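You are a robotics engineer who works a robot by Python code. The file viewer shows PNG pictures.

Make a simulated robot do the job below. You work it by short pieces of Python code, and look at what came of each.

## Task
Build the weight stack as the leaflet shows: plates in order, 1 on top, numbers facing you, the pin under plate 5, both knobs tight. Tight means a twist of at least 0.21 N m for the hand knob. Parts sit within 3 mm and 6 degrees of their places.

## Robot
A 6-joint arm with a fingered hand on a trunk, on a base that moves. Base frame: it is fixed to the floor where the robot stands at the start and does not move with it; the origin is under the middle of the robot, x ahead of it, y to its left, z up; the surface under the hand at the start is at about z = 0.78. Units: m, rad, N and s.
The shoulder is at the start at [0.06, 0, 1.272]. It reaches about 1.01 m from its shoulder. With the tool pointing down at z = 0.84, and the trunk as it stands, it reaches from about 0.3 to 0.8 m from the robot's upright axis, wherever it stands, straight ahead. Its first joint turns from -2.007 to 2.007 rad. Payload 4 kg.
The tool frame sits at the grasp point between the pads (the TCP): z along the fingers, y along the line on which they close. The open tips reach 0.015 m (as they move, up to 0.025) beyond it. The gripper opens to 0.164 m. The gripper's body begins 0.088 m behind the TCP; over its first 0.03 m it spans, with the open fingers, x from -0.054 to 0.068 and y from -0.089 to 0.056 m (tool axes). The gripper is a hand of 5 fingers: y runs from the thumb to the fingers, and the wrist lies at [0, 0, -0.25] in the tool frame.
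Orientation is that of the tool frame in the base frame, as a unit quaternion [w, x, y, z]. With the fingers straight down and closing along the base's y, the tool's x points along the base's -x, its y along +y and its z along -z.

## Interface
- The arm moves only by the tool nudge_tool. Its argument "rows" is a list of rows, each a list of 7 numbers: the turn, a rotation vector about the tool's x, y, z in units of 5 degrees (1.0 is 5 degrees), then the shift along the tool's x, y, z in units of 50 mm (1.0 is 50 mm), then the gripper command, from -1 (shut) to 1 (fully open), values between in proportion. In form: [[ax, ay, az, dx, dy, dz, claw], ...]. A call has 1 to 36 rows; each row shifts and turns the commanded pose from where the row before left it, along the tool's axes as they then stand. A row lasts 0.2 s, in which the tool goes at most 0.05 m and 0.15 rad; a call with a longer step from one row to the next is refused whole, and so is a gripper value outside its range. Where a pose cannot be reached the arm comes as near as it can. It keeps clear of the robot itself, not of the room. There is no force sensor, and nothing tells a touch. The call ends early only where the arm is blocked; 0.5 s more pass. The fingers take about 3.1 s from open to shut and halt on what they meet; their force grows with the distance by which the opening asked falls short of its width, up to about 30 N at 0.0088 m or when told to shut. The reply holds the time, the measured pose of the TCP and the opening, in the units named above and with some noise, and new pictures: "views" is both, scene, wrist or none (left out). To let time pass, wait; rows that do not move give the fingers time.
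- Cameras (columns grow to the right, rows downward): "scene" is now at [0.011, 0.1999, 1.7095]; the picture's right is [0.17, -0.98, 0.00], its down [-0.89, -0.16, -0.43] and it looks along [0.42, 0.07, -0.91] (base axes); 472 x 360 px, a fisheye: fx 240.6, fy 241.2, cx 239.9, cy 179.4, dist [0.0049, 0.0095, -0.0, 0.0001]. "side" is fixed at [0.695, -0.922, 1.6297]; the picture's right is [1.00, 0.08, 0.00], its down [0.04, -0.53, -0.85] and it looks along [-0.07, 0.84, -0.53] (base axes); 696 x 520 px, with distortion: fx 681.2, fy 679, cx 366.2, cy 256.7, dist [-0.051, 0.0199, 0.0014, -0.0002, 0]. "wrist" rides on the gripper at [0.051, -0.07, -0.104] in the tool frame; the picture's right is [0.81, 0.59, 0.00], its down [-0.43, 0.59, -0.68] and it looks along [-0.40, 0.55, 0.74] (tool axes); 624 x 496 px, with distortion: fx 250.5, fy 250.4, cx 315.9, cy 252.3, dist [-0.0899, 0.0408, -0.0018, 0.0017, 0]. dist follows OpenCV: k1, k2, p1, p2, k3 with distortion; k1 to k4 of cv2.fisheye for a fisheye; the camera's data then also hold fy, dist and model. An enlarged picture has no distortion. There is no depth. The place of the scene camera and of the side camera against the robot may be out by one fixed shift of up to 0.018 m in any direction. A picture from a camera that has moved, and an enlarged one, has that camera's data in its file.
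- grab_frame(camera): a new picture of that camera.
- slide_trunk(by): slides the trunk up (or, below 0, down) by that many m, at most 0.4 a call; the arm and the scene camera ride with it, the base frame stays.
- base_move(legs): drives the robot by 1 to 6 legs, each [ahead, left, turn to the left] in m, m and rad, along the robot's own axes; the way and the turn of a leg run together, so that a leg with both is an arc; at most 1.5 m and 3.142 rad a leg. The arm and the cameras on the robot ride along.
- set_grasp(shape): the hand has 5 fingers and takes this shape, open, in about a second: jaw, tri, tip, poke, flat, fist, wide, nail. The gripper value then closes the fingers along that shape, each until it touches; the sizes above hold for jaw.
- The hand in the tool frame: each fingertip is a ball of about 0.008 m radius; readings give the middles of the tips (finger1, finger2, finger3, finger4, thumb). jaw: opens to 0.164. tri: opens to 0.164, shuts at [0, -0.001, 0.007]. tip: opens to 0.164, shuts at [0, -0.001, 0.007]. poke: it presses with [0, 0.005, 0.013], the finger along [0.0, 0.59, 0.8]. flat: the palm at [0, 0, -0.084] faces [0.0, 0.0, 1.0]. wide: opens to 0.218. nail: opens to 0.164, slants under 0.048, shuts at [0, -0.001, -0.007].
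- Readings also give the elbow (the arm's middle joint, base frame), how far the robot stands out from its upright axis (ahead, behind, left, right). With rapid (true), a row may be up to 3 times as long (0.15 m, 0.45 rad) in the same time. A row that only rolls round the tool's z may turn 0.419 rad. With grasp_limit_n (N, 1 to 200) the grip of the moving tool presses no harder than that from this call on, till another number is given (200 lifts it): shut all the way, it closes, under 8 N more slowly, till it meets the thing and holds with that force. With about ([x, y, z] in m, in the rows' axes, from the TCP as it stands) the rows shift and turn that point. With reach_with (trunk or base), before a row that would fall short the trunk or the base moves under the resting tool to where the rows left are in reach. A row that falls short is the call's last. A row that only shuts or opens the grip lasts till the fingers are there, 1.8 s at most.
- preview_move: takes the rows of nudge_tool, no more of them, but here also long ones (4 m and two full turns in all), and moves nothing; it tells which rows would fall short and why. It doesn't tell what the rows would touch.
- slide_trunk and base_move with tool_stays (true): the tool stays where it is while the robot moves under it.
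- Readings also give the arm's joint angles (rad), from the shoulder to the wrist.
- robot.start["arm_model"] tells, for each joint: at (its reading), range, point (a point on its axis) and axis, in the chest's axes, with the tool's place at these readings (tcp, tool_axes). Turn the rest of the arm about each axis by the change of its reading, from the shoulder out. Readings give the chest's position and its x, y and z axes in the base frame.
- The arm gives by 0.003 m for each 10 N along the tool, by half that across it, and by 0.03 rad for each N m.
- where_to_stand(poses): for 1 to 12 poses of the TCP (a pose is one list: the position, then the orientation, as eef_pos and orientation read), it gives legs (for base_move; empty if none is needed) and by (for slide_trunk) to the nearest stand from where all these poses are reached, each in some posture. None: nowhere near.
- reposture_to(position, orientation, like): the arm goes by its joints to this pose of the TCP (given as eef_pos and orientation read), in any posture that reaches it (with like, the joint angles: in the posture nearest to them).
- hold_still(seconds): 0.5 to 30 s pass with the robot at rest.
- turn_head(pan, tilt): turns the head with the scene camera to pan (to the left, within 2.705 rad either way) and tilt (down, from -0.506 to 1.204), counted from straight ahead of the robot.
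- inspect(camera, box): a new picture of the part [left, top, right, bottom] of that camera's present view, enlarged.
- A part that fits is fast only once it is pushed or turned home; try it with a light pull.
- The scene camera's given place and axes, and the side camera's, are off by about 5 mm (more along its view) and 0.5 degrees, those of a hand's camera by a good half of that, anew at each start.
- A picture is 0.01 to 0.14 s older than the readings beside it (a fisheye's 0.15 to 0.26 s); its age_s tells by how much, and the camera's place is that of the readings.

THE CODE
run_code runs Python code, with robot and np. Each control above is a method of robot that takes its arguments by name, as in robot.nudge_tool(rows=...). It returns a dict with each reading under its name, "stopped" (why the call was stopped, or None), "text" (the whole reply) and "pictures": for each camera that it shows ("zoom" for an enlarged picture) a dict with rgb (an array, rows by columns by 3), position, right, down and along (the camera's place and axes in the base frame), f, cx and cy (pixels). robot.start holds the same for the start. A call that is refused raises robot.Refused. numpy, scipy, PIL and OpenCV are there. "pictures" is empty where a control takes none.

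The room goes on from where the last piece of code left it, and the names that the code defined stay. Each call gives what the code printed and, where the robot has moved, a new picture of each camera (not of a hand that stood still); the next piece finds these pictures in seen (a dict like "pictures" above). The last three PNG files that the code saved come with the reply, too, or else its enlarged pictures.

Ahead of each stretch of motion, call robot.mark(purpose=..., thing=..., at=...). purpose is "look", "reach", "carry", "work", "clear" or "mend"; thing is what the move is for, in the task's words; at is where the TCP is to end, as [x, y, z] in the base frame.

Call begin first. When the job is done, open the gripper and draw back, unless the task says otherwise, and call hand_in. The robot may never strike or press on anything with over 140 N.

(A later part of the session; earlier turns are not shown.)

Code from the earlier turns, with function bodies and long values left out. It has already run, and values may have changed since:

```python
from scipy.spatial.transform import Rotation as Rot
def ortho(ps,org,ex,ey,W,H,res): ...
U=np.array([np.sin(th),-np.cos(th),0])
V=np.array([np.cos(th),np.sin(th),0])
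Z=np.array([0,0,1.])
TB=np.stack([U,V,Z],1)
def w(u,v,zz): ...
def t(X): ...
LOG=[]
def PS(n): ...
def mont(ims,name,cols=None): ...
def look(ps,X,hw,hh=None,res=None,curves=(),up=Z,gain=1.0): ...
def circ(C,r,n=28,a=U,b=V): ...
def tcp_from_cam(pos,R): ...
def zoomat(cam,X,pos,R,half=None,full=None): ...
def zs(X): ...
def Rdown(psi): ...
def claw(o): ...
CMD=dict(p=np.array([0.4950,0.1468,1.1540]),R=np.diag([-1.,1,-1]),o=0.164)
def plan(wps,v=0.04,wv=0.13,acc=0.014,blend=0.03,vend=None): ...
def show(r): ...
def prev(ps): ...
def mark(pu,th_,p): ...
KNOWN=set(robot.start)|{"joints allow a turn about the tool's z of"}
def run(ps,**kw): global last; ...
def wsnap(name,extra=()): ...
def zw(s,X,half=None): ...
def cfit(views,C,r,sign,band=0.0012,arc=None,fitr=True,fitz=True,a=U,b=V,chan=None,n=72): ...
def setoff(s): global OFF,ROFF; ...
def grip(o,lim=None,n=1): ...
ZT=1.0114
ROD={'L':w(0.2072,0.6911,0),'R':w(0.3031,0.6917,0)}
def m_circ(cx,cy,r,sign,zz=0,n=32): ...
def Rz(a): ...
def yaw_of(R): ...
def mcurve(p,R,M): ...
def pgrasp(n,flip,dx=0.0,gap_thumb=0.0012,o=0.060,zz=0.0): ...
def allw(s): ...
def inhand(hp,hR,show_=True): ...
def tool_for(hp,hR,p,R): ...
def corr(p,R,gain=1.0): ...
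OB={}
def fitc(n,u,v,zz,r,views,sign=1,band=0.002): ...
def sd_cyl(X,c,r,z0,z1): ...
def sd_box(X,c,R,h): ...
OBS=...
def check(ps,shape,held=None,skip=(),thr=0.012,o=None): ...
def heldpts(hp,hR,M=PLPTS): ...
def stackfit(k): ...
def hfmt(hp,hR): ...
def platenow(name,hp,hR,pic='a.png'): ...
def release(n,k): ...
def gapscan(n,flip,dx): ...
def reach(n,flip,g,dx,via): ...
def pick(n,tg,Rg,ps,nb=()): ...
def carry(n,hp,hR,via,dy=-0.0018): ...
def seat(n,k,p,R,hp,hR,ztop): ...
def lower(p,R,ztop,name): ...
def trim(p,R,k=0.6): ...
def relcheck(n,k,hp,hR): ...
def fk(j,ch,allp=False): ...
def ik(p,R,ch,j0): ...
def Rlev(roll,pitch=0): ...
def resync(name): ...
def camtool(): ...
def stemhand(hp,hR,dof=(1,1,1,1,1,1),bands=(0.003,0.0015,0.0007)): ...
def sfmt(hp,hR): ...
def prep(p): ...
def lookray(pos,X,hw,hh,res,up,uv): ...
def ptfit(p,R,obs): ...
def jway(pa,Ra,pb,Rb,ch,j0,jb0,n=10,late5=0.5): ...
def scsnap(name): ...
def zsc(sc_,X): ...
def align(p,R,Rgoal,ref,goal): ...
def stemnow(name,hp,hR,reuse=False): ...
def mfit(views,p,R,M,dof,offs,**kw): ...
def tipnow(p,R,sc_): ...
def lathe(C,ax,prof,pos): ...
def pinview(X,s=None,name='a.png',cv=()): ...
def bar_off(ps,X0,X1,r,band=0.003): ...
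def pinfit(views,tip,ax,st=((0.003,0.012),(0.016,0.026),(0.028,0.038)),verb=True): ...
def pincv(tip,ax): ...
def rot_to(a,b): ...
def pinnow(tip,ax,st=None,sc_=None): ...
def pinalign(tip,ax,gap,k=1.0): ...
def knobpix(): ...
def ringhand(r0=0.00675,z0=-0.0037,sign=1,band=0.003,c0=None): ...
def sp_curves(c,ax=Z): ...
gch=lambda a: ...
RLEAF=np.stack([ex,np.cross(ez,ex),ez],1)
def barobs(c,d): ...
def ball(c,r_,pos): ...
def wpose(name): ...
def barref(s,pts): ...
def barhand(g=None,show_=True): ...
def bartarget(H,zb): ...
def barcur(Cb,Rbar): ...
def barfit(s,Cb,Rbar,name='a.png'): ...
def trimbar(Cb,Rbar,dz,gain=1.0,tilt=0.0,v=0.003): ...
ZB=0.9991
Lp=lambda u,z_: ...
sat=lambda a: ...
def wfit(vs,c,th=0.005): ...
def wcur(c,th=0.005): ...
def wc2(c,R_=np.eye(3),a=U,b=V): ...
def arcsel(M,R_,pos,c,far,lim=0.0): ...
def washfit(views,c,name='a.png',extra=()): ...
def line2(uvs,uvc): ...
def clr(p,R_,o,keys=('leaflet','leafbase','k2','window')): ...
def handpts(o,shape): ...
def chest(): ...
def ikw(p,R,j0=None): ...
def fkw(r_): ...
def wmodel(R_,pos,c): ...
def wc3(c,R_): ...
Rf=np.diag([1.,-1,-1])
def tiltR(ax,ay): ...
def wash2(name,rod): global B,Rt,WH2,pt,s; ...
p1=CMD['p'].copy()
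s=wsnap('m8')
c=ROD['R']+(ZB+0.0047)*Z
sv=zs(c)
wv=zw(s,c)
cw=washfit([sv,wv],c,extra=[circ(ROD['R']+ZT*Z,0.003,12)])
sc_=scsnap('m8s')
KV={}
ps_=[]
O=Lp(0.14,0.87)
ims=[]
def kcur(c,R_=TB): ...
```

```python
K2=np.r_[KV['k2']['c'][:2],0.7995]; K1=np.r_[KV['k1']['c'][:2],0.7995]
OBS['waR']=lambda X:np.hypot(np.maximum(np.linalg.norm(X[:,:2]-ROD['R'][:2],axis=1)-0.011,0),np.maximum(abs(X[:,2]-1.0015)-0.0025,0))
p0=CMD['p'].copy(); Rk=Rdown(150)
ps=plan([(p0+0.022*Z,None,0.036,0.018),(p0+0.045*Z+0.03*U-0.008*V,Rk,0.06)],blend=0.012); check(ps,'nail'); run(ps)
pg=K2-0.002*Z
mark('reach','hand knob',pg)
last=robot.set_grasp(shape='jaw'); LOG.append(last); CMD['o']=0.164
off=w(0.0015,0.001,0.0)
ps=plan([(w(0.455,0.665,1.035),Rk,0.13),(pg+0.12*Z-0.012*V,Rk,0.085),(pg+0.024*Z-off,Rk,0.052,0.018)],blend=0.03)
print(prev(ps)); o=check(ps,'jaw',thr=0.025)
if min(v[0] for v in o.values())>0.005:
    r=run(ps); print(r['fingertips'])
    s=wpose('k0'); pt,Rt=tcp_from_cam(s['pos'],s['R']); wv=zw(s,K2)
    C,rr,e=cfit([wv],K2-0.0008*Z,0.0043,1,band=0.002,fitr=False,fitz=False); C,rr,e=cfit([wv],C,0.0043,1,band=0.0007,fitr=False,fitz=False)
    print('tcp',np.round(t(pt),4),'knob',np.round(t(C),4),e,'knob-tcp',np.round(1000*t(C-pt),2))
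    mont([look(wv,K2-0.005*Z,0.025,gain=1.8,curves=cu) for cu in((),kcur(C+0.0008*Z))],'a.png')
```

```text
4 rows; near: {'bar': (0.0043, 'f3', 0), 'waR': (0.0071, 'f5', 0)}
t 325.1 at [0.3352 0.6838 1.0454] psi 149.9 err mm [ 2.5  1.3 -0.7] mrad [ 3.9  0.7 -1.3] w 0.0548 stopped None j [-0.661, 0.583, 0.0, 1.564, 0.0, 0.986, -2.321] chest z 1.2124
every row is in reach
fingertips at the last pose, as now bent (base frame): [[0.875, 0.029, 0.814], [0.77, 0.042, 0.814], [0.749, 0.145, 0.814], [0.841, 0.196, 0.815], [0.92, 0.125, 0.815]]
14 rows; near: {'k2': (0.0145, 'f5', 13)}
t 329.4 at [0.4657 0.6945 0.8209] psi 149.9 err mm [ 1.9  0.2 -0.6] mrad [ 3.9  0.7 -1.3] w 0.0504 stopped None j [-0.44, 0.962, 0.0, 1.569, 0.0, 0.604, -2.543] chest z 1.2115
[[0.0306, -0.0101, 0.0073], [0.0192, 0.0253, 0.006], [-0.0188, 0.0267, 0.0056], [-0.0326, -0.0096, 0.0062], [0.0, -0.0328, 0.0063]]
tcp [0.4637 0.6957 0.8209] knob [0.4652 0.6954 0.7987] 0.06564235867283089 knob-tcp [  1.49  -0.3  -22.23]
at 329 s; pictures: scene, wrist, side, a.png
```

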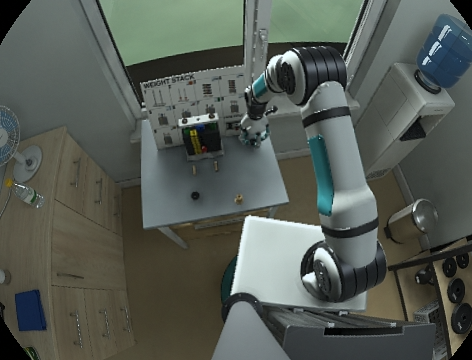

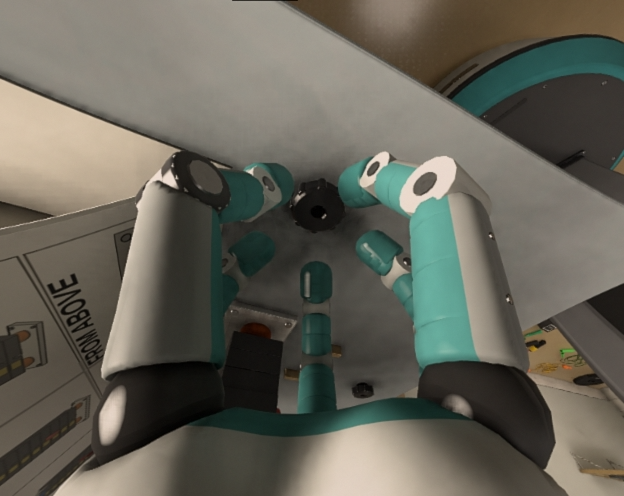

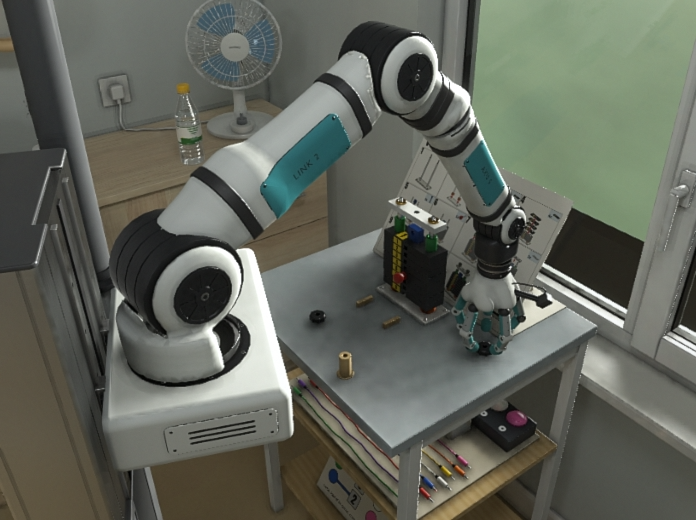

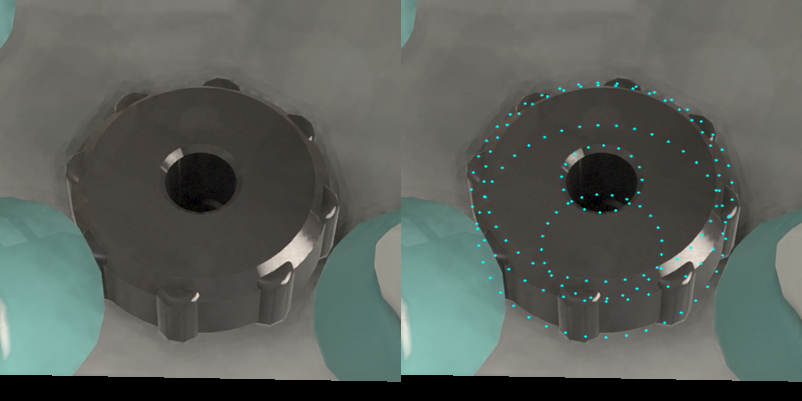

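```python
p1=CMD['p']+0.0013*U-0.0003*V
r=run(plan([(p1-0.012*Z,None,None,0.01),(p1-0.0234*Z,None,0.048,0.006)],blend=0.003))
r=grip(0.0,16)
def knobhand(c0):
    full=robot.grab_frame(camera='wrist')['pictures']['wrist']; vt=zoomat('wrist',c0,*camtool(),None,full); ex,ey=np.eye(3)[:2]
    C,rr,e=cfit([vt],c0,0.0043,1,band=0.002,fitr=False,fitz=False,a=ex,b=ey); C,rr,e=cfit([vt],C,0.0043,1,band=0.0006,fitr=False,fitz=False,a=ex,b=ey)
    print('bore in hand',np.round(1000*C,2),round(e,3)); return C,vt
KH,vt=knobhand(np.array([0,0,-0.0012]))
sv=zs(K2)
mont([look(vt,KH,0.025,up=-Z,gain=1.8,curves=kcur(KH-0.0008*Z,Rf)),look(sv,K2-0.005*Z,0.035,gain=1.6)],'a.png')
```

```text
t 330.7 at [0.4681 0.6959 0.7986] psi 149.9 err mm [3.  1.8 0.5] mrad [ 3.9  0.7 -1.3] w 0.0466 stopped None j [-0.438, 1.012, 0.0, 1.543, 0.0, 0.579, -2.546] chest z 1.2115
t 332.0 at [0.4684 0.6955 0.7983] psi 149.9 err mm [3.3 1.4 0.2] mrad [ 3.9  0.7 -1.3] w 0.0251 stopped None j [-0.438, 1.014, 0.0, 1.543, 0.0, 0.579, -2.546] chest z 1.2115
[[0.0201, -0.0071, 0.0056], [0.013, 0.0179, 0.0079], [-0.0116, 0.017, 0.0067], [-0.0183, -0.0055, 0.0059], [-0.001, -0.0214, 0.0073]]
bore in hand [ 1.02  0.55 -1.2 ] 0.033
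at 332 s; pictures: scene, wrist, side, a.png
```

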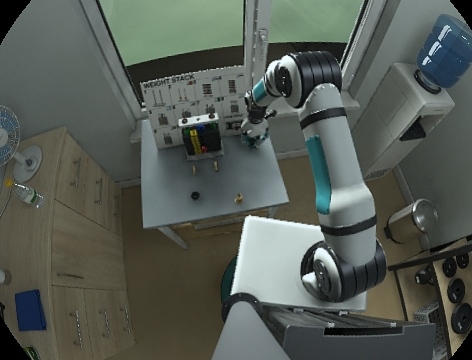

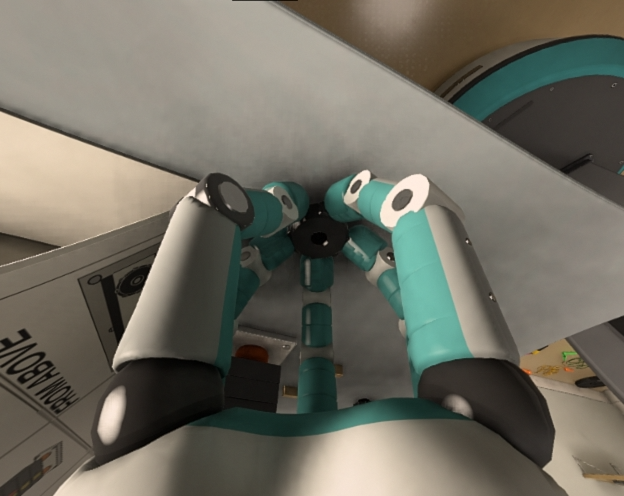

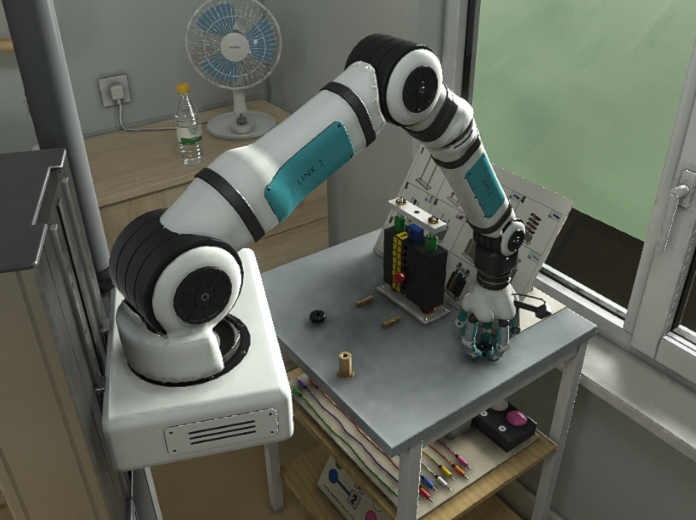

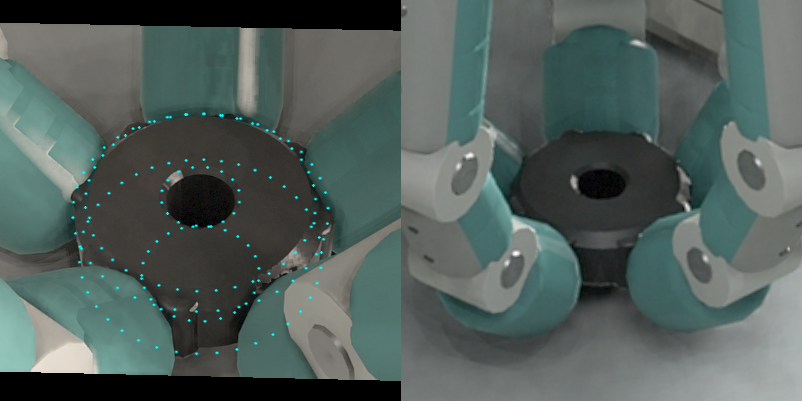

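```python
KNB=np.array([[0.014*np.cos(a_),0.014*np.sin(a_),zz,0.003] for a_ in np.linspace(0,6.28,10) for zz in(0.001,0.006)]+[[0.006*np.cos(a_),0.006*np.sin(a_),0.013,0.002] for a_ in np.linspace(0,6.28,8)])
OBS.pop('k2',None)
off=w(0.0016,0.0008,0.0002); offr=w(0.003,0.0007,0)
Rc=Rot.from_rotvec(-offr).as_matrix()@Rk; ph=ROD['R']+(ZT+0.005+0.015)*Z-Rk@np.r_[KH[:2],0]-off
p0=CMD['p'].copy()
ps=plan([(p0+0.025*Z,None,None,0.014),(w(0.44,0.688,0.95),None,None),(w(0.385,0.69,1.055),Rc,None),(ph+0.02*Z,Rc,None,0.03),(ph,Rc,None,0.01)],blend=0.02)
print(prev(ps)); o=check(ps,'jaw',held=KNB,o=0.027,thr=0.02,skip=('table',))
def knobfit(name,rod,z0=None):
    global s,pt,Rt,KH
    s=wsnap(name); setoff(s); pt,Rt=tcp_from_cam(s['pos'],s['R'])
    KH,vt=knobhand(KH); c=pt+Rt@KH; sv=zs(c-0.008*Z); wv=zw(s,c)
    C3,rr,e=cfit([sv,wv],c,0.0043,1,band=0.0009,fitr=False,fitz=True)
    print('wrist',np.round(1000*t(c-rod),2),'both',np.round(1000*t(C3-rod),2),round(e,3),'tool',np.round(1000*Rt.T@(C3-pt),2),'tilt',np.round(t(-Rt[:,2])*1000,1))
    Rk_=Rt@Rf
    mont([look(v_,C3-0.01*Z,0.026,gain=1.7,curves=cu) for cu in((),kcur(C3-0.0008*Rt[:,2],Rk_)+[circ(rod+ZT*Z,0.003,12),circ(rod+1.004*Z,0.004,16)]) for v_ in(sv,wv)],'a.png',2)
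    return C3
if min(v[0] for v in o.values())>0.003:
    mark('carry','hand knob',ph-0.006*Z)
    r=run(ps); print(r['fingertips']); C3=knobfit('k1',ROD['R'])
```

```text
every row is in reach
fingertips at the last pose, as now bent (base frame): [[0.732, 0.21, 1.025], [0.706, 0.212, 1.024], [0.702, 0.236, 1.025], [0.723, 0.247, 1.025], [0.741, 0.232, 1.024]]
15 rows; near: {'rodR': (0.0048, 'held', 14), 'waR': (0.0122, 'held', 14), 'bar': (0.0171, 'held', 14)}
t 335.3 at [0.3019 0.6924 1.0315] psi 149.8 err mm [1.  0.5 0.3] mrad [ 1.   0.4 -2.9] w 0.0253 stopped None j [-0.71, 0.656, 0.0, 1.485, 0.002, 1.0, -2.274] chest z 1.2117
[[0.0208, -0.0059, 0.0062], [0.013, 0.0166, 0.0058], [-0.0109, 0.0169, 0.0063], [-0.0178, -0.0048, 0.0057], [0.0001, -0.0194, 0.007]]
k1 n 27 res 0.06 tcp [0.301  0.6925 1.0302] -cmd mm [ 0.12  0.63 -1.01] mrad [ 2.  -0.2 -2.7]
OFF [ 0.12  0.63 -1.01] [ 2.  -0.2 -2.7]
bore in hand [ 1.03  1.2  -1.2 ] 0.074
wrist [-1.81000e+00 -7.30000e-01  1.03139e+03] both [-1.90000e+00 -7.50000e-01  1.03131e+03] 0.117 tool [ 0.96  1.27 -1.13] tilt [-9.e-01  1.e+00  1.e+03]
at 335 s; pictures: scene, wrist, side, a.png
```

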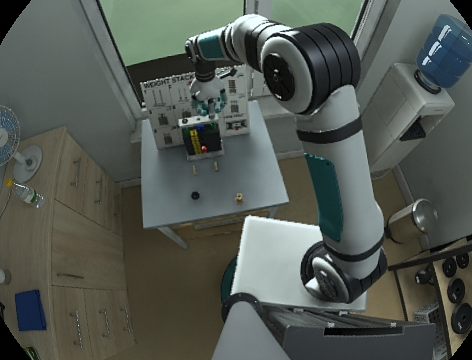

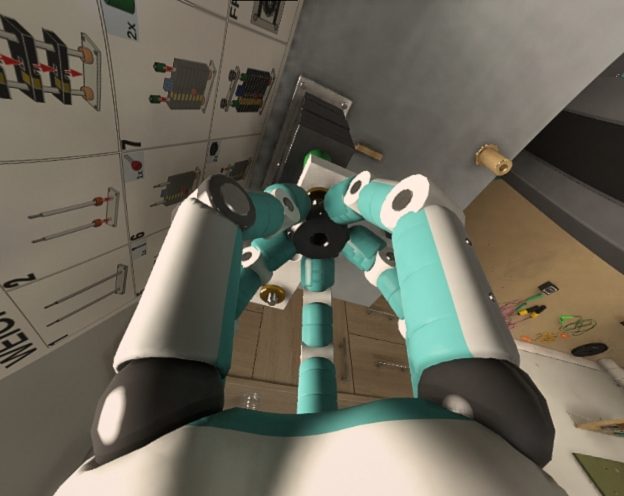

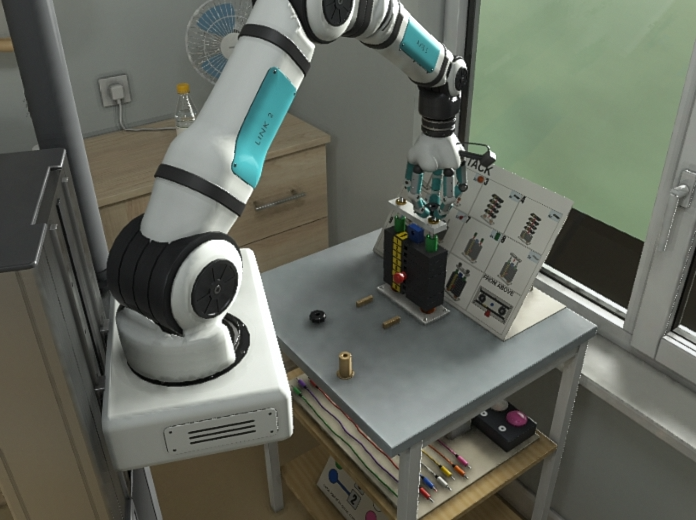

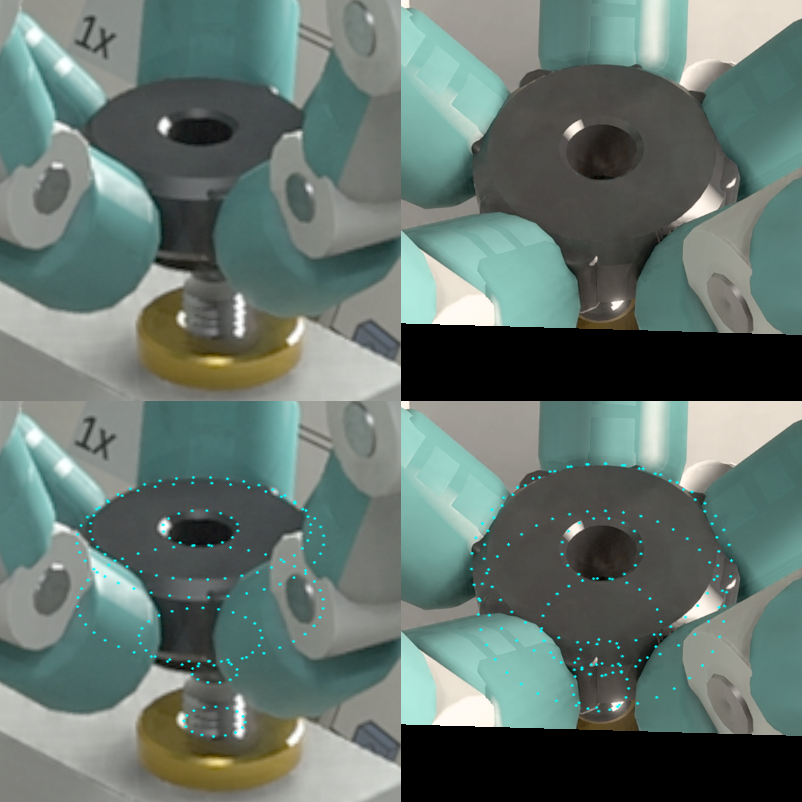

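```python
KH=Rt.T@(C3-pt)
p1=CMD['p']+0.0014*U+0.0005*V
r=run(plan([(p1-0.0025*Z,None,None,0.002)],acc=0.003)); C3=knobfit('k2',ROD['R'])
```

```text
t 336.0 at [0.3045 0.6934 1.0278] psi 149.8 err mm [ 2.2  1.  -0.9] mrad [ 2.7  2.7 -2.9] w 0.0253 stopped None j [-0.707, 0.66, 0.0, 1.487, 0.002, 0.995, -2.278] chest z 1.2117
k2 n 26 res 0.05 tcp [0.3029 0.6931 1.0278] -cmd mm [ 0.61  0.71 -0.85] mrad [ 2.2  0.2 -2.6]
OFF [ 0.61  0.71 -0.85] [ 2.2  0.2 -2.6]
bore in hand [ 0.9   1.17 -1.13] 0.072
wrist [-1.00000e-02 -7.00000e-02  1.02897e+03] both [-1.10000e-01 -1.20000e-01  1.02884e+03] 0.121 tool [ 0.84  1.27 -0.99] tilt [-5.e-01  8.e-01  1.e+03]
at 336 s; pictures: scene, wrist, side, a.png
```

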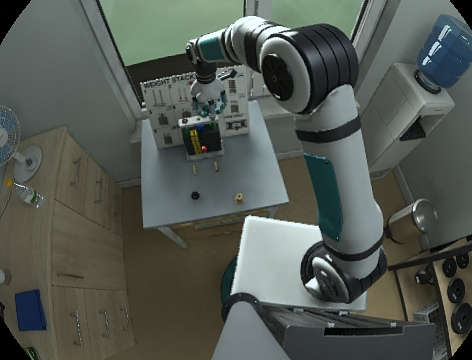

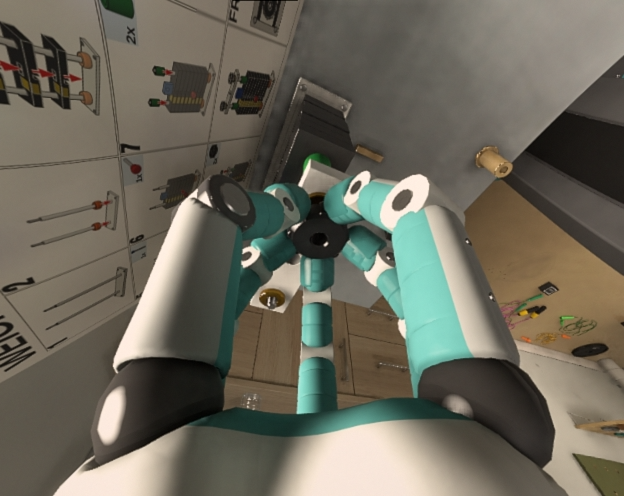

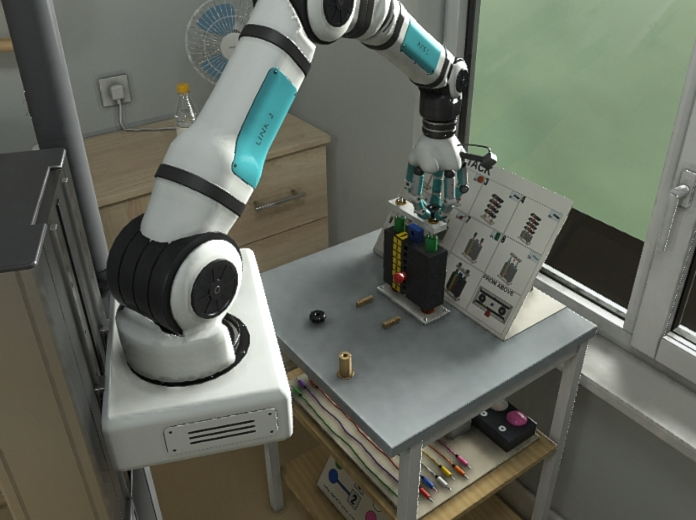

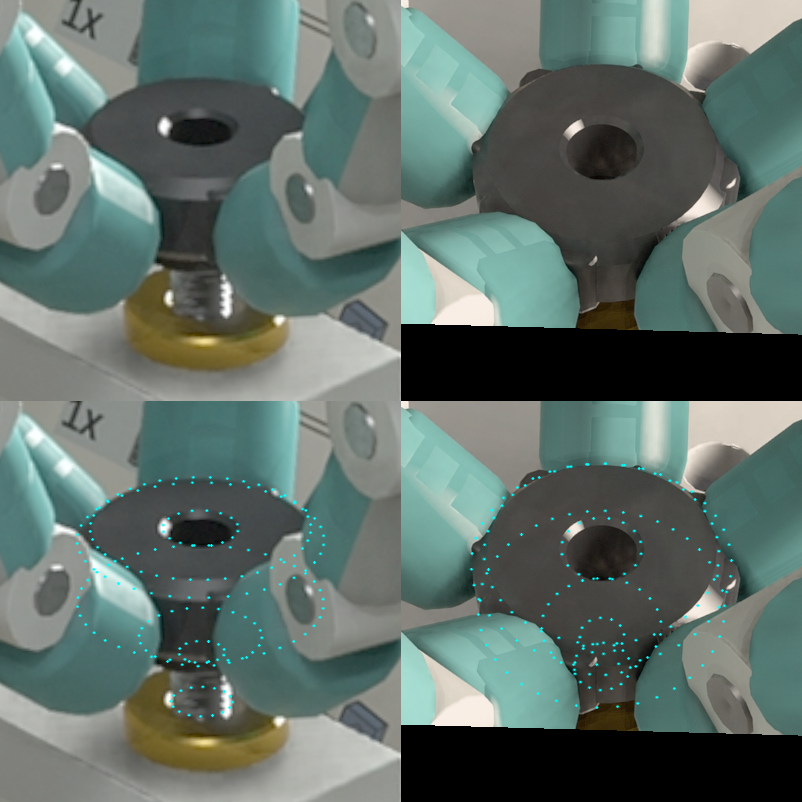

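```python
p1=CMD['p'].copy()
r=run([(p1-k*Z,CMD['R'],0.0) for k in(0.001,0.0025,0.004,0.0052)]); C3=knobfit('k3',ROD['R'])
```

```text
t 337.3 at [0.3043 0.6929 1.0248] psi 149.8 err mm [2.1 0.5 1.3] mrad [ 3.   0.7 -2.9] w 0.0253 stopped None j [-0.707, 0.663, 0.0, 1.489, 0.002, 0.986, -2.278] chest z 1.2118
k3 n 24 res 0.05 tcp [0.3033 0.693  1.0243] -cmd mm [1.01 0.65 0.85] mrad [ 3.7  0.1 -2.4]
OFF [1.01 0.65 0.85] [ 3.7  0.1 -2.4]
bore in hand [ 0.73  1.31 -1.13] 0.067
wrist [ 1.70000e-01 -1.60000e-01  1.02547e+03] both [ 1.20000e-01 -1.60000e-01  1.02544e+03] 0.108 tool [ 0.69  1.34 -1.09] tilt [-6.e-01 -7.e-01  1.e+03]
at 337 s; pictures: scene, wrist, side, a.png
```

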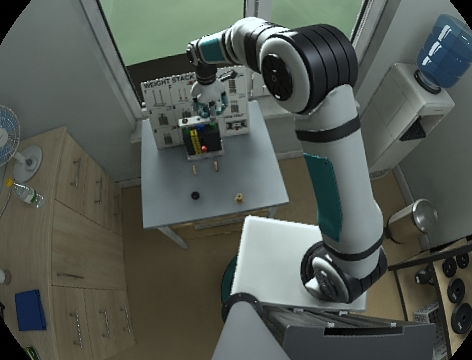

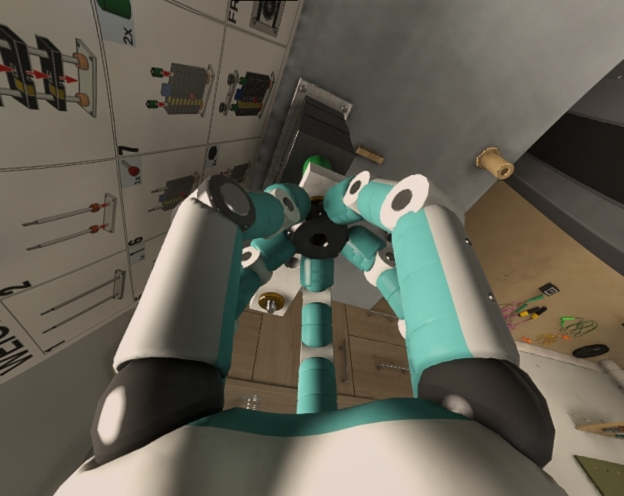

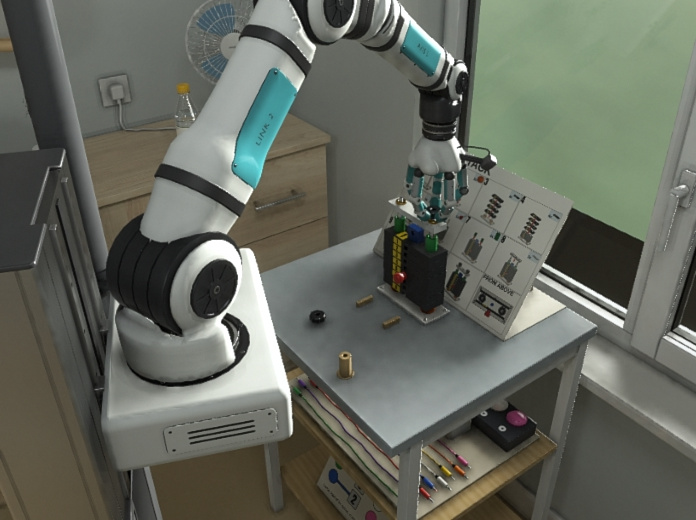

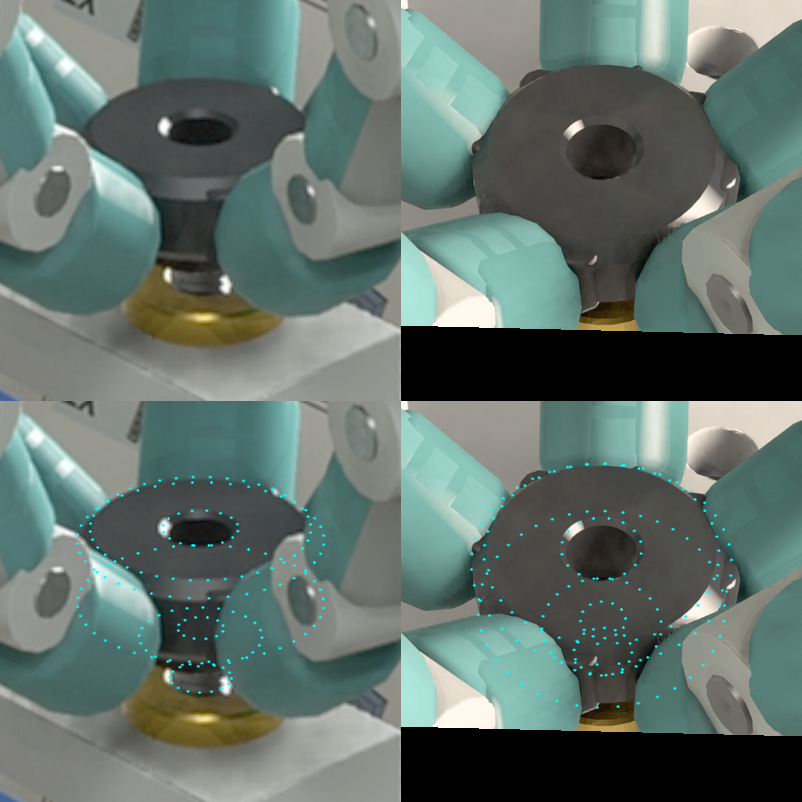

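```python
def rollrows(ang,step):
    n=int(np.ceil(abs(ang)/step))+1; wts=np.ones(n); wts[0]=wts[-1]=0.5
    return ang*wts/wts.sum()
def roll(ang,step=0.41,about=None,o=None,**kw):
    global last
    o=CMD['o'] if o is None else o
    rows=[[0,0,float(np.degrees(a_)/5),0,0,0,2*o/0.164-1] for a_ in rollrows(ang,step)]
    if about is not None: kw['about']=[float(x) for x in about]
    r=robot.nudge_tool(rows=rows,**kw); last=r; LOG.append(r)
    R1=CMD['R']@Rot.from_rotvec([0,0,ang]).as_matrix()
    if about is not None: CMD['p']=CMD['p']+(CMD['R']-R1)@np.array(about)
    CMD['R']=R1; CMD['o']=o; show(r)
    for k in r:
        if k not in KNOWN: print('  *',k,r[k])
    if r['stopped']: print('!!',r['text'])
    return r
KH=Rt.T@(C3-pt)
mark('work','hand knob',CMD['p']-0.005*Z)
r=roll(2.88-last['joint angles'][6],step=0.3,about=[KH[0],KH[1],0]); print(r['fingertips'])
C3=knobfit('k4',ROD['R'])
```

```text
t 341.7 at [0.3026 0.6931 1.0222] psi -145.7 err mm [ 1.7  1.5 -1.3] mrad [-0.2 -4.8 -2.5] w 0.0253 stopped None j [-0.71, 0.663, 0.0, 1.491, -0.003, 0.988, 2.887] chest z 1.2117
[[0.0208, -0.0059, 0.0062], [0.0129, 0.0172, 0.0068], [-0.012, 0.0166, 0.0053], [-0.0181, -0.0063, 0.0058], [0.0001, -0.02, 0.0068]]
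k4 n 18 res 0.04 tcp [0.3016 0.6921 1.0235] -cmd mm [0.74 0.54 0.  ] mrad [ 2.4 -4.  -3.7]
OFF [0.74 0.54 0.  ] [ 2.4 -4.  -3.7]
bore in hand [ 0.93  1.14 -1.09] 0.035
wrist [-6.00000e-02  3.00000e-02  1.02461e+03] both [-5.00000e-02 -1.90000e-01  1.02432e+03] 0.113 tool [ 0.82  1.33 -0.81] tilt [-4.7e+00  7.0e-01  1.0e+03]
at 342 s; pictures: scene, wrist, side, a.png
```

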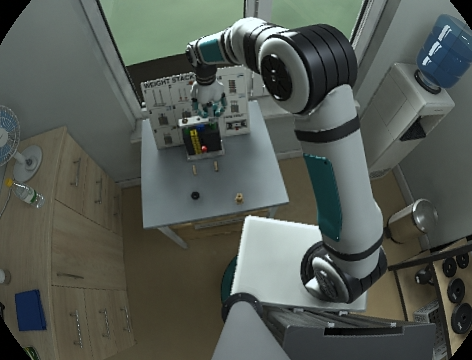

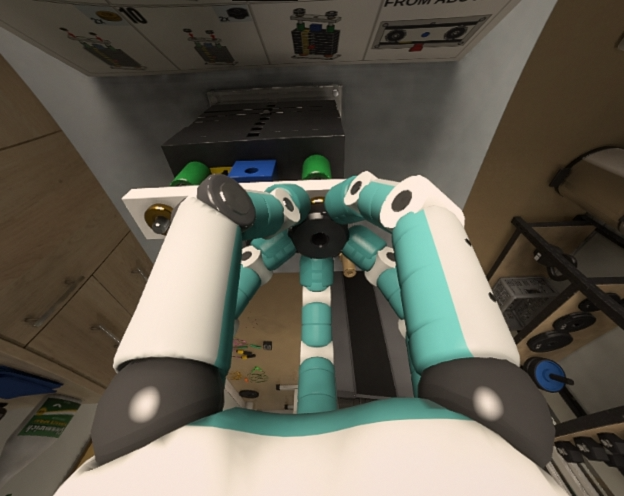

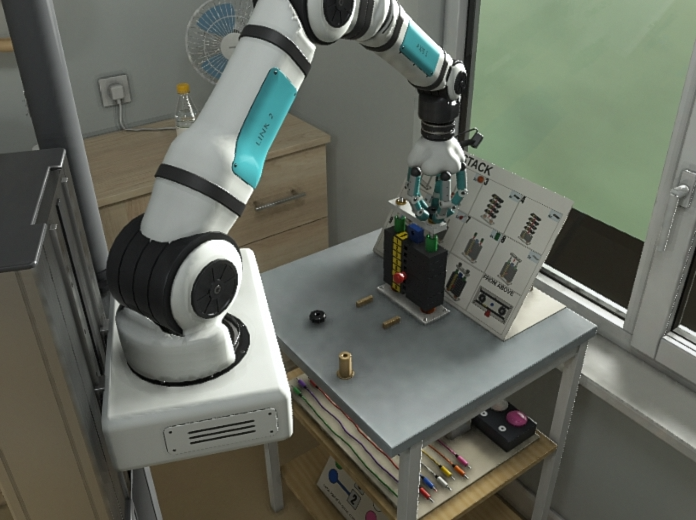

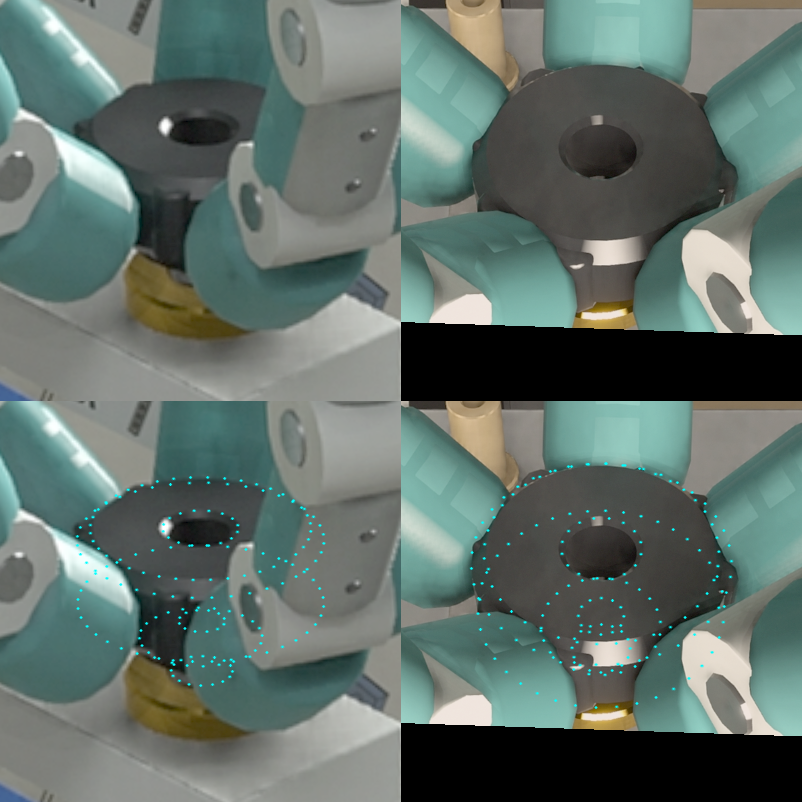

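```python
def stroke(shift,fwd=None,lim=16,oc=0.016,oo=0.043,step=0.41,back=None):
    """open, wind back, grip, turn clockwise: one flowing call"""
    global last
    j7=last['joint angles'][6]; back=(j7+2.9) if back is None else back; fwd=back if fwd is None else fwd
    d=CMD['R'].T@shift/0.05
    rows=[[0,0,0,0,0,0,claw(oo)]]
    a0=0.14; rows.append([0,0,float(-np.degrees(a0)/5),*[float(x) for x in d],claw(oo)])
    rest=back-a0; n=int(np.ceil(rest/step+0.5)); wts=np.ones(n); wts[-1]=0.5
    rows+=[[0,0,float(-np.degrees(a_)/5),0,0,0,claw(oo)] for a_ in rest*wts/wts.sum()]
    rows.append([0,0,0,0,0,0,claw(oc)])
    if fwd>0: rows+=[[0,0,float(np.degrees(a_)/5),0,0,0,claw(oc)] for a_ in rollrows(fwd,step)]
    r=robot.nudge_tool(rows=rows,grasp_limit_n=lim); last=r; LOG.append(r)
    CMD['p']=CMD['p']+shift; CMD['R']=CMD['R']@Rot.from_rotvec([0,0,fwd-back]).as_matrix(); CMD['o']=oc; show(r)
    for k in r:
        if k not in KNOWN: print('  *',k,r[k])
    if r['stopped']: print('!!',r['text'])
    print(len(rows),r['fingertips']); return r
sh=ROD['R']-pt; sh[2]=-0.0005; print(np.round(1000*t(sh),2))
r=stroke(0.9*sh,fwd=2.9+2.9)
KH=np.array([0,0,-0.0003]); C3=knobfit('k5',ROD['R'])
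```

```text
[ 1.47 -0.45 -0.5 ]
t 350.7 at [0.3044 0.693  1.0209] psi -146.5 err mm [ 2.2  1.8 -2.2] mrad [ 3.   0.7 -3.7] w 0.0253 stopped None j [-0.705, 0.663, 0.0, 1.496, 0.003, 0.981, 2.892] chest z 1.2114
34 [[0.0188, -0.0061, 0.0061], [0.0115, 0.0179, 0.0058], [-0.0116, 0.0155, 0.0064], [-0.0191, -0.0072, 0.0071], [-0.0003, -0.0191, 0.0059]]
k5 n 18 res 0.03 tcp [0.303  0.6931 1.0209] -cmd mm [ 0.78  1.87 -2.1 ] mrad [ 1.3  1.5 -3. ]
OFF [ 0.78  1.87 -2.1 ] [ 1.3  1.5 -3. ]
bore in hand [-1.84  2.7  -0.3 ] 0.097
wrist [-1.40000e-01 -1.89000e+00  1.02125e+03] both [-1.40000e-01 -1.55000e+00  1.02165e+03] 0.187 tool [-1.64  2.42 -0.69] tilt [8.0e-01 1.7e+00 1.0e+03]
at 351 s; pictures: scene, wrist, side, a.png
```

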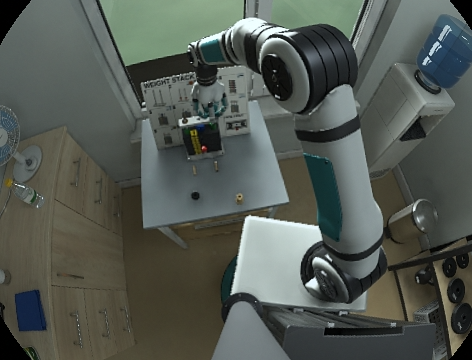

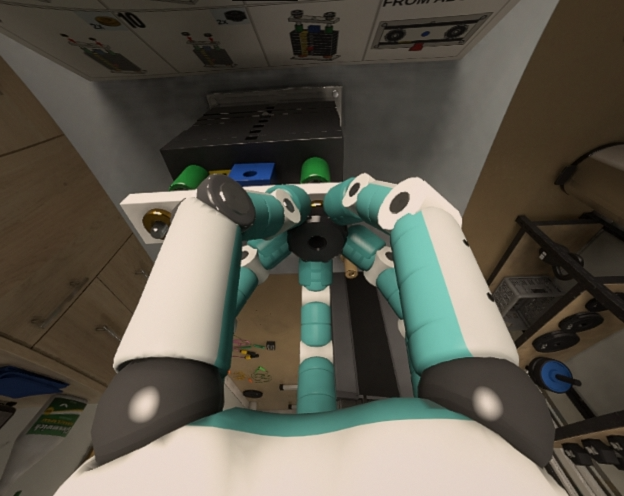

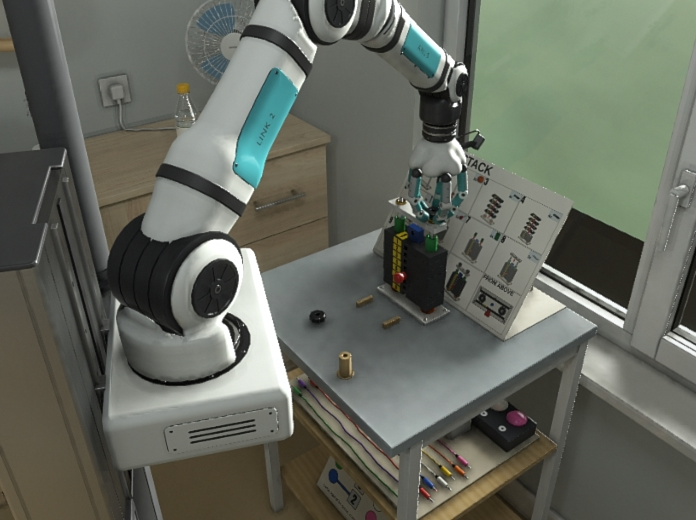

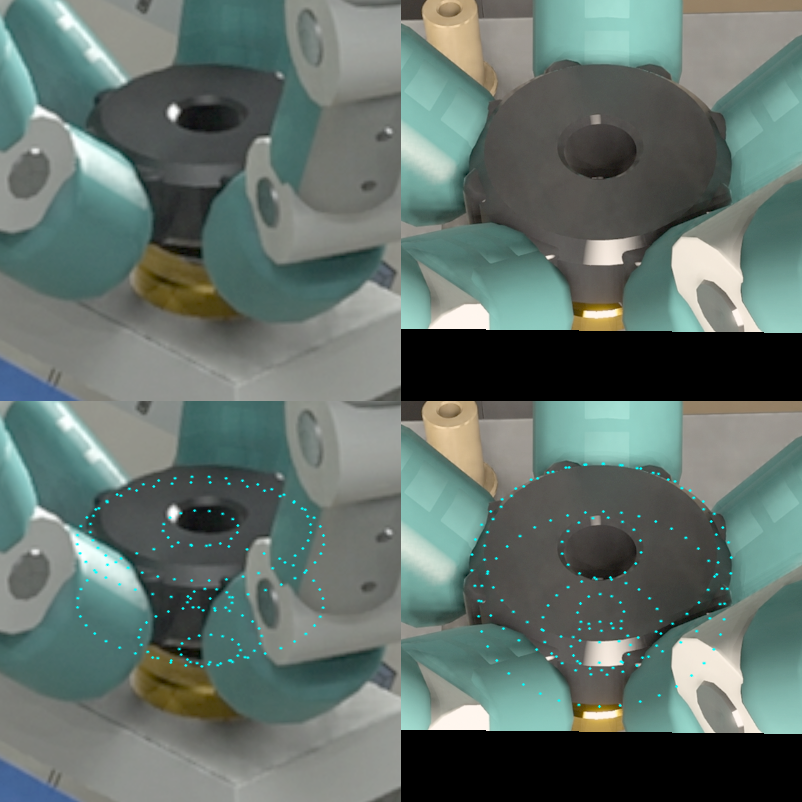

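```python
def knobz(rod,zg,name=None,pic='a.png',snap=True):
    global s,pt,Rt
    if snap: s=wsnap(name); setoff(s)
    pt,Rt=tcp_from_cam(s['pos'],s['R'])
    c=rod+zg*Z; sv=zs(c-0.008*Z); wv=zw(s,c); out=[]
    for v_ in(sv,wv):
        best=None
        for dz in(-0.002,-0.001,0,0.001,0.002):
            try: C,rr,e=cfit([v_],c+dz*Z,0.0043,1,band=0.0009,fitr=False,fitz=False); C,rr,e=cfit([v_],C,0.0043,1,band=0.0005,fitr=False,fitz=False)
            except Exception: continue
            p=v_[0]['position']; d=C-p; k=((rod-p)[:2]@d[:2])/(d[:2]@d[:2]); X=p+k*d; lat=np.linalg.norm((X-rod)[:2])
            if best is None or e+300*lat<best[0]: best=(e+300*lat,X[2],e,lat)
        out.append(best[1]); print('  z %.5f res %.3f lat %.2f'%(best[1],best[2],1000*best[3]))
    c=rod+np.mean(out)*Z; print('tcp-rod',np.round(1000*t(pt-c),2))
    mont([look(v_,c-0.01*Z,0.026,gain=1.7,curves=cu) for cu in((),kcur(c+0.0008*Z)) for v_ in(sv,wv)],pic,2)
    return out
zz=knobz(ROD['R'],1.0232,snap=False)
```

```text
z 1.02329 res 0.169 lat 0.27
  z 1.02339 res 0.039 lat 0.01
tcp-rod [-0.11  1.37 -2.39]
at 351 s; pictures: a.png
```

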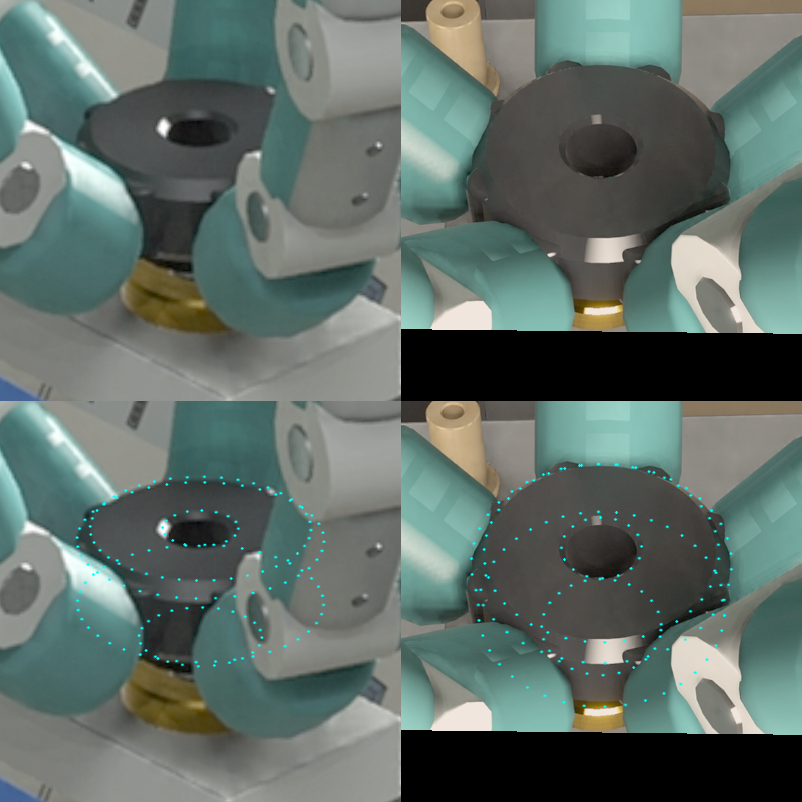

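```python
r=stroke(w(0,-0.0007,0.0))
zz=knobz(ROD['R'],1.0222,'k6')
```

```text
t 359.7 at [0.3044 0.6903 1.021 ] psi -146.1 err mm [ 2.2 -0.2 -2.1] mrad [-0.  -1.9  2.5] w 0.025 stopped None j [-0.707, 0.661, 0.0, 1.499, 0.0, 0.979, 2.89] chest z 1.2114
34 [[0.0192, -0.0062, 0.0054], [0.0118, 0.0159, 0.0063], [-0.0133, 0.0163, 0.0068], [-0.0181, -0.0061, 0.0058], [-0.0003, -0.0201, 0.0068]]
k6 n 18 res 0.04 tcp [0.3029 0.6921 1.0213] -cmd mm [ 0.63  1.63 -1.71] mrad [3.3 0.2 2.3]
OFF [ 0.63  1.63 -1.71] [3.3 0.2 2.3]
  z 1.02206 res 0.169 lat 0.22
  z 1.02234 res 0.029 lat 0.00
tcp-rod [-0.25  0.44 -0.86]
at 360 s; pictures: scene, wrist, side, a.png
```

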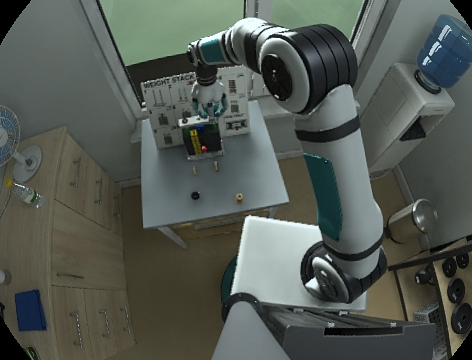

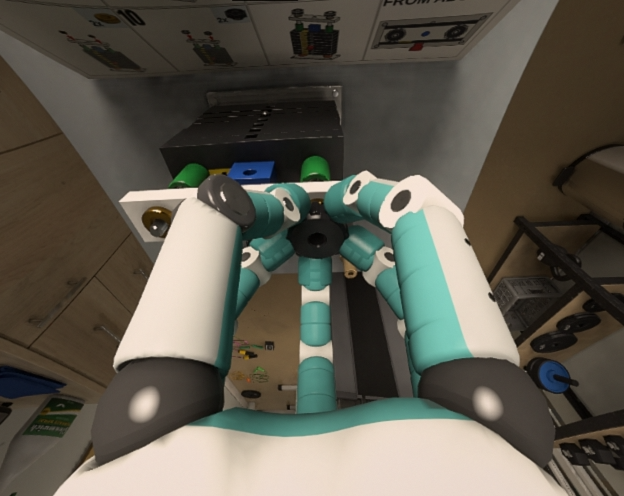

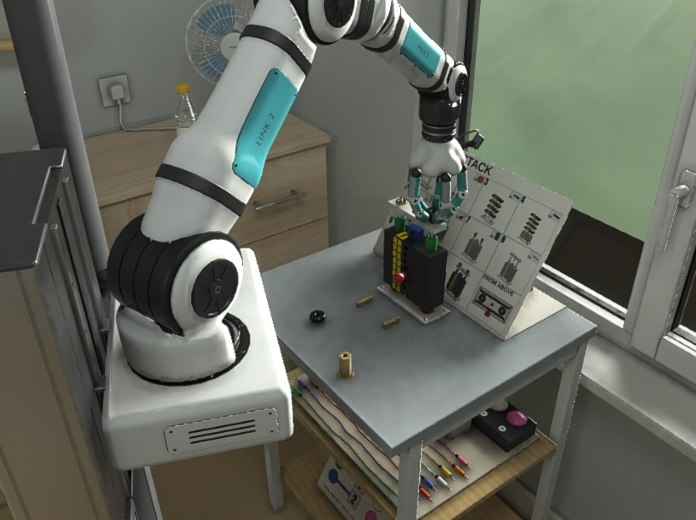

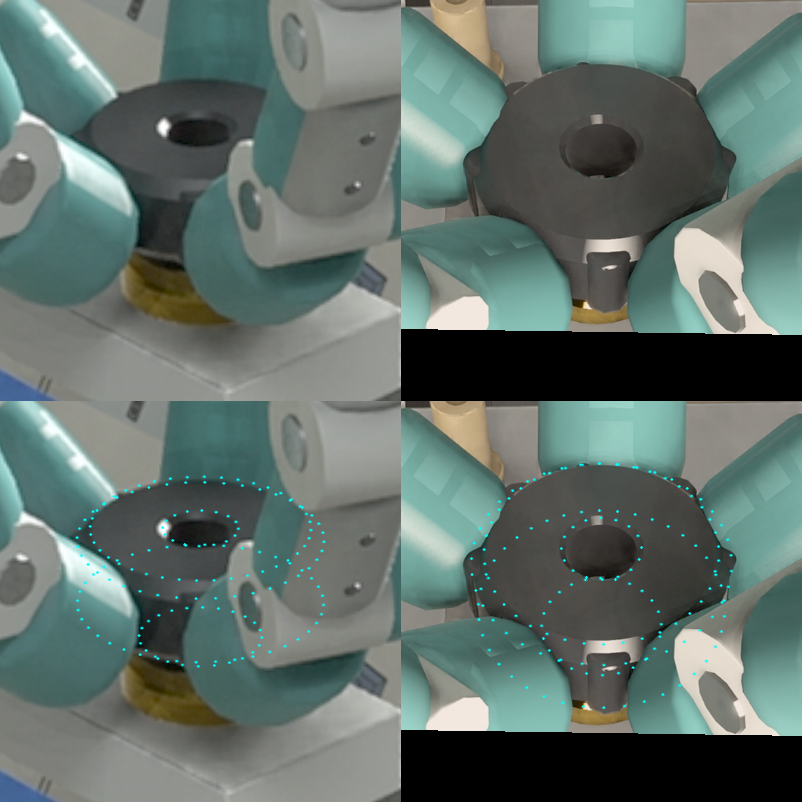

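```python
r=stroke(w(0.0001,-0.0002,-0.0013))
zz=knobz(ROD['R'],1.0210,'k7')
```

```text
t 368.9 at [0.305  0.6921 1.0209] psi -146.3 err mm [ 2.7  1.8 -0.9] mrad [ 4.3 -0.8  0.3] w 0.0265 stopped None j [-0.707, 0.661, 0.0, 1.503, -0.002, 0.972, 2.894] chest z 1.2118
34 [[0.0184, -0.0055, 0.0058], [0.0118, 0.0159, 0.0063], [-0.0123, 0.0167, 0.0059], [-0.0189, -0.0071, 0.006], [-0.0004, -0.0206, 0.0069]]
k7 n 18 res 0.05 tcp [0.3038 0.6922 1.02  ] -cmd mm [ 1.43  1.87 -1.72] mrad [ 5.9 -1.   0.4]
OFF [ 1.43  1.87 -1.72] [ 5.9 -1.   0.4]
  z 1.02090 res 0.177 lat 0.18
  z 1.02110 res 0.026 lat 0.01
tcp-rod [ 0.65  0.47 -0.97]
at 369 s; pictures: scene, wrist, side, a.png
```

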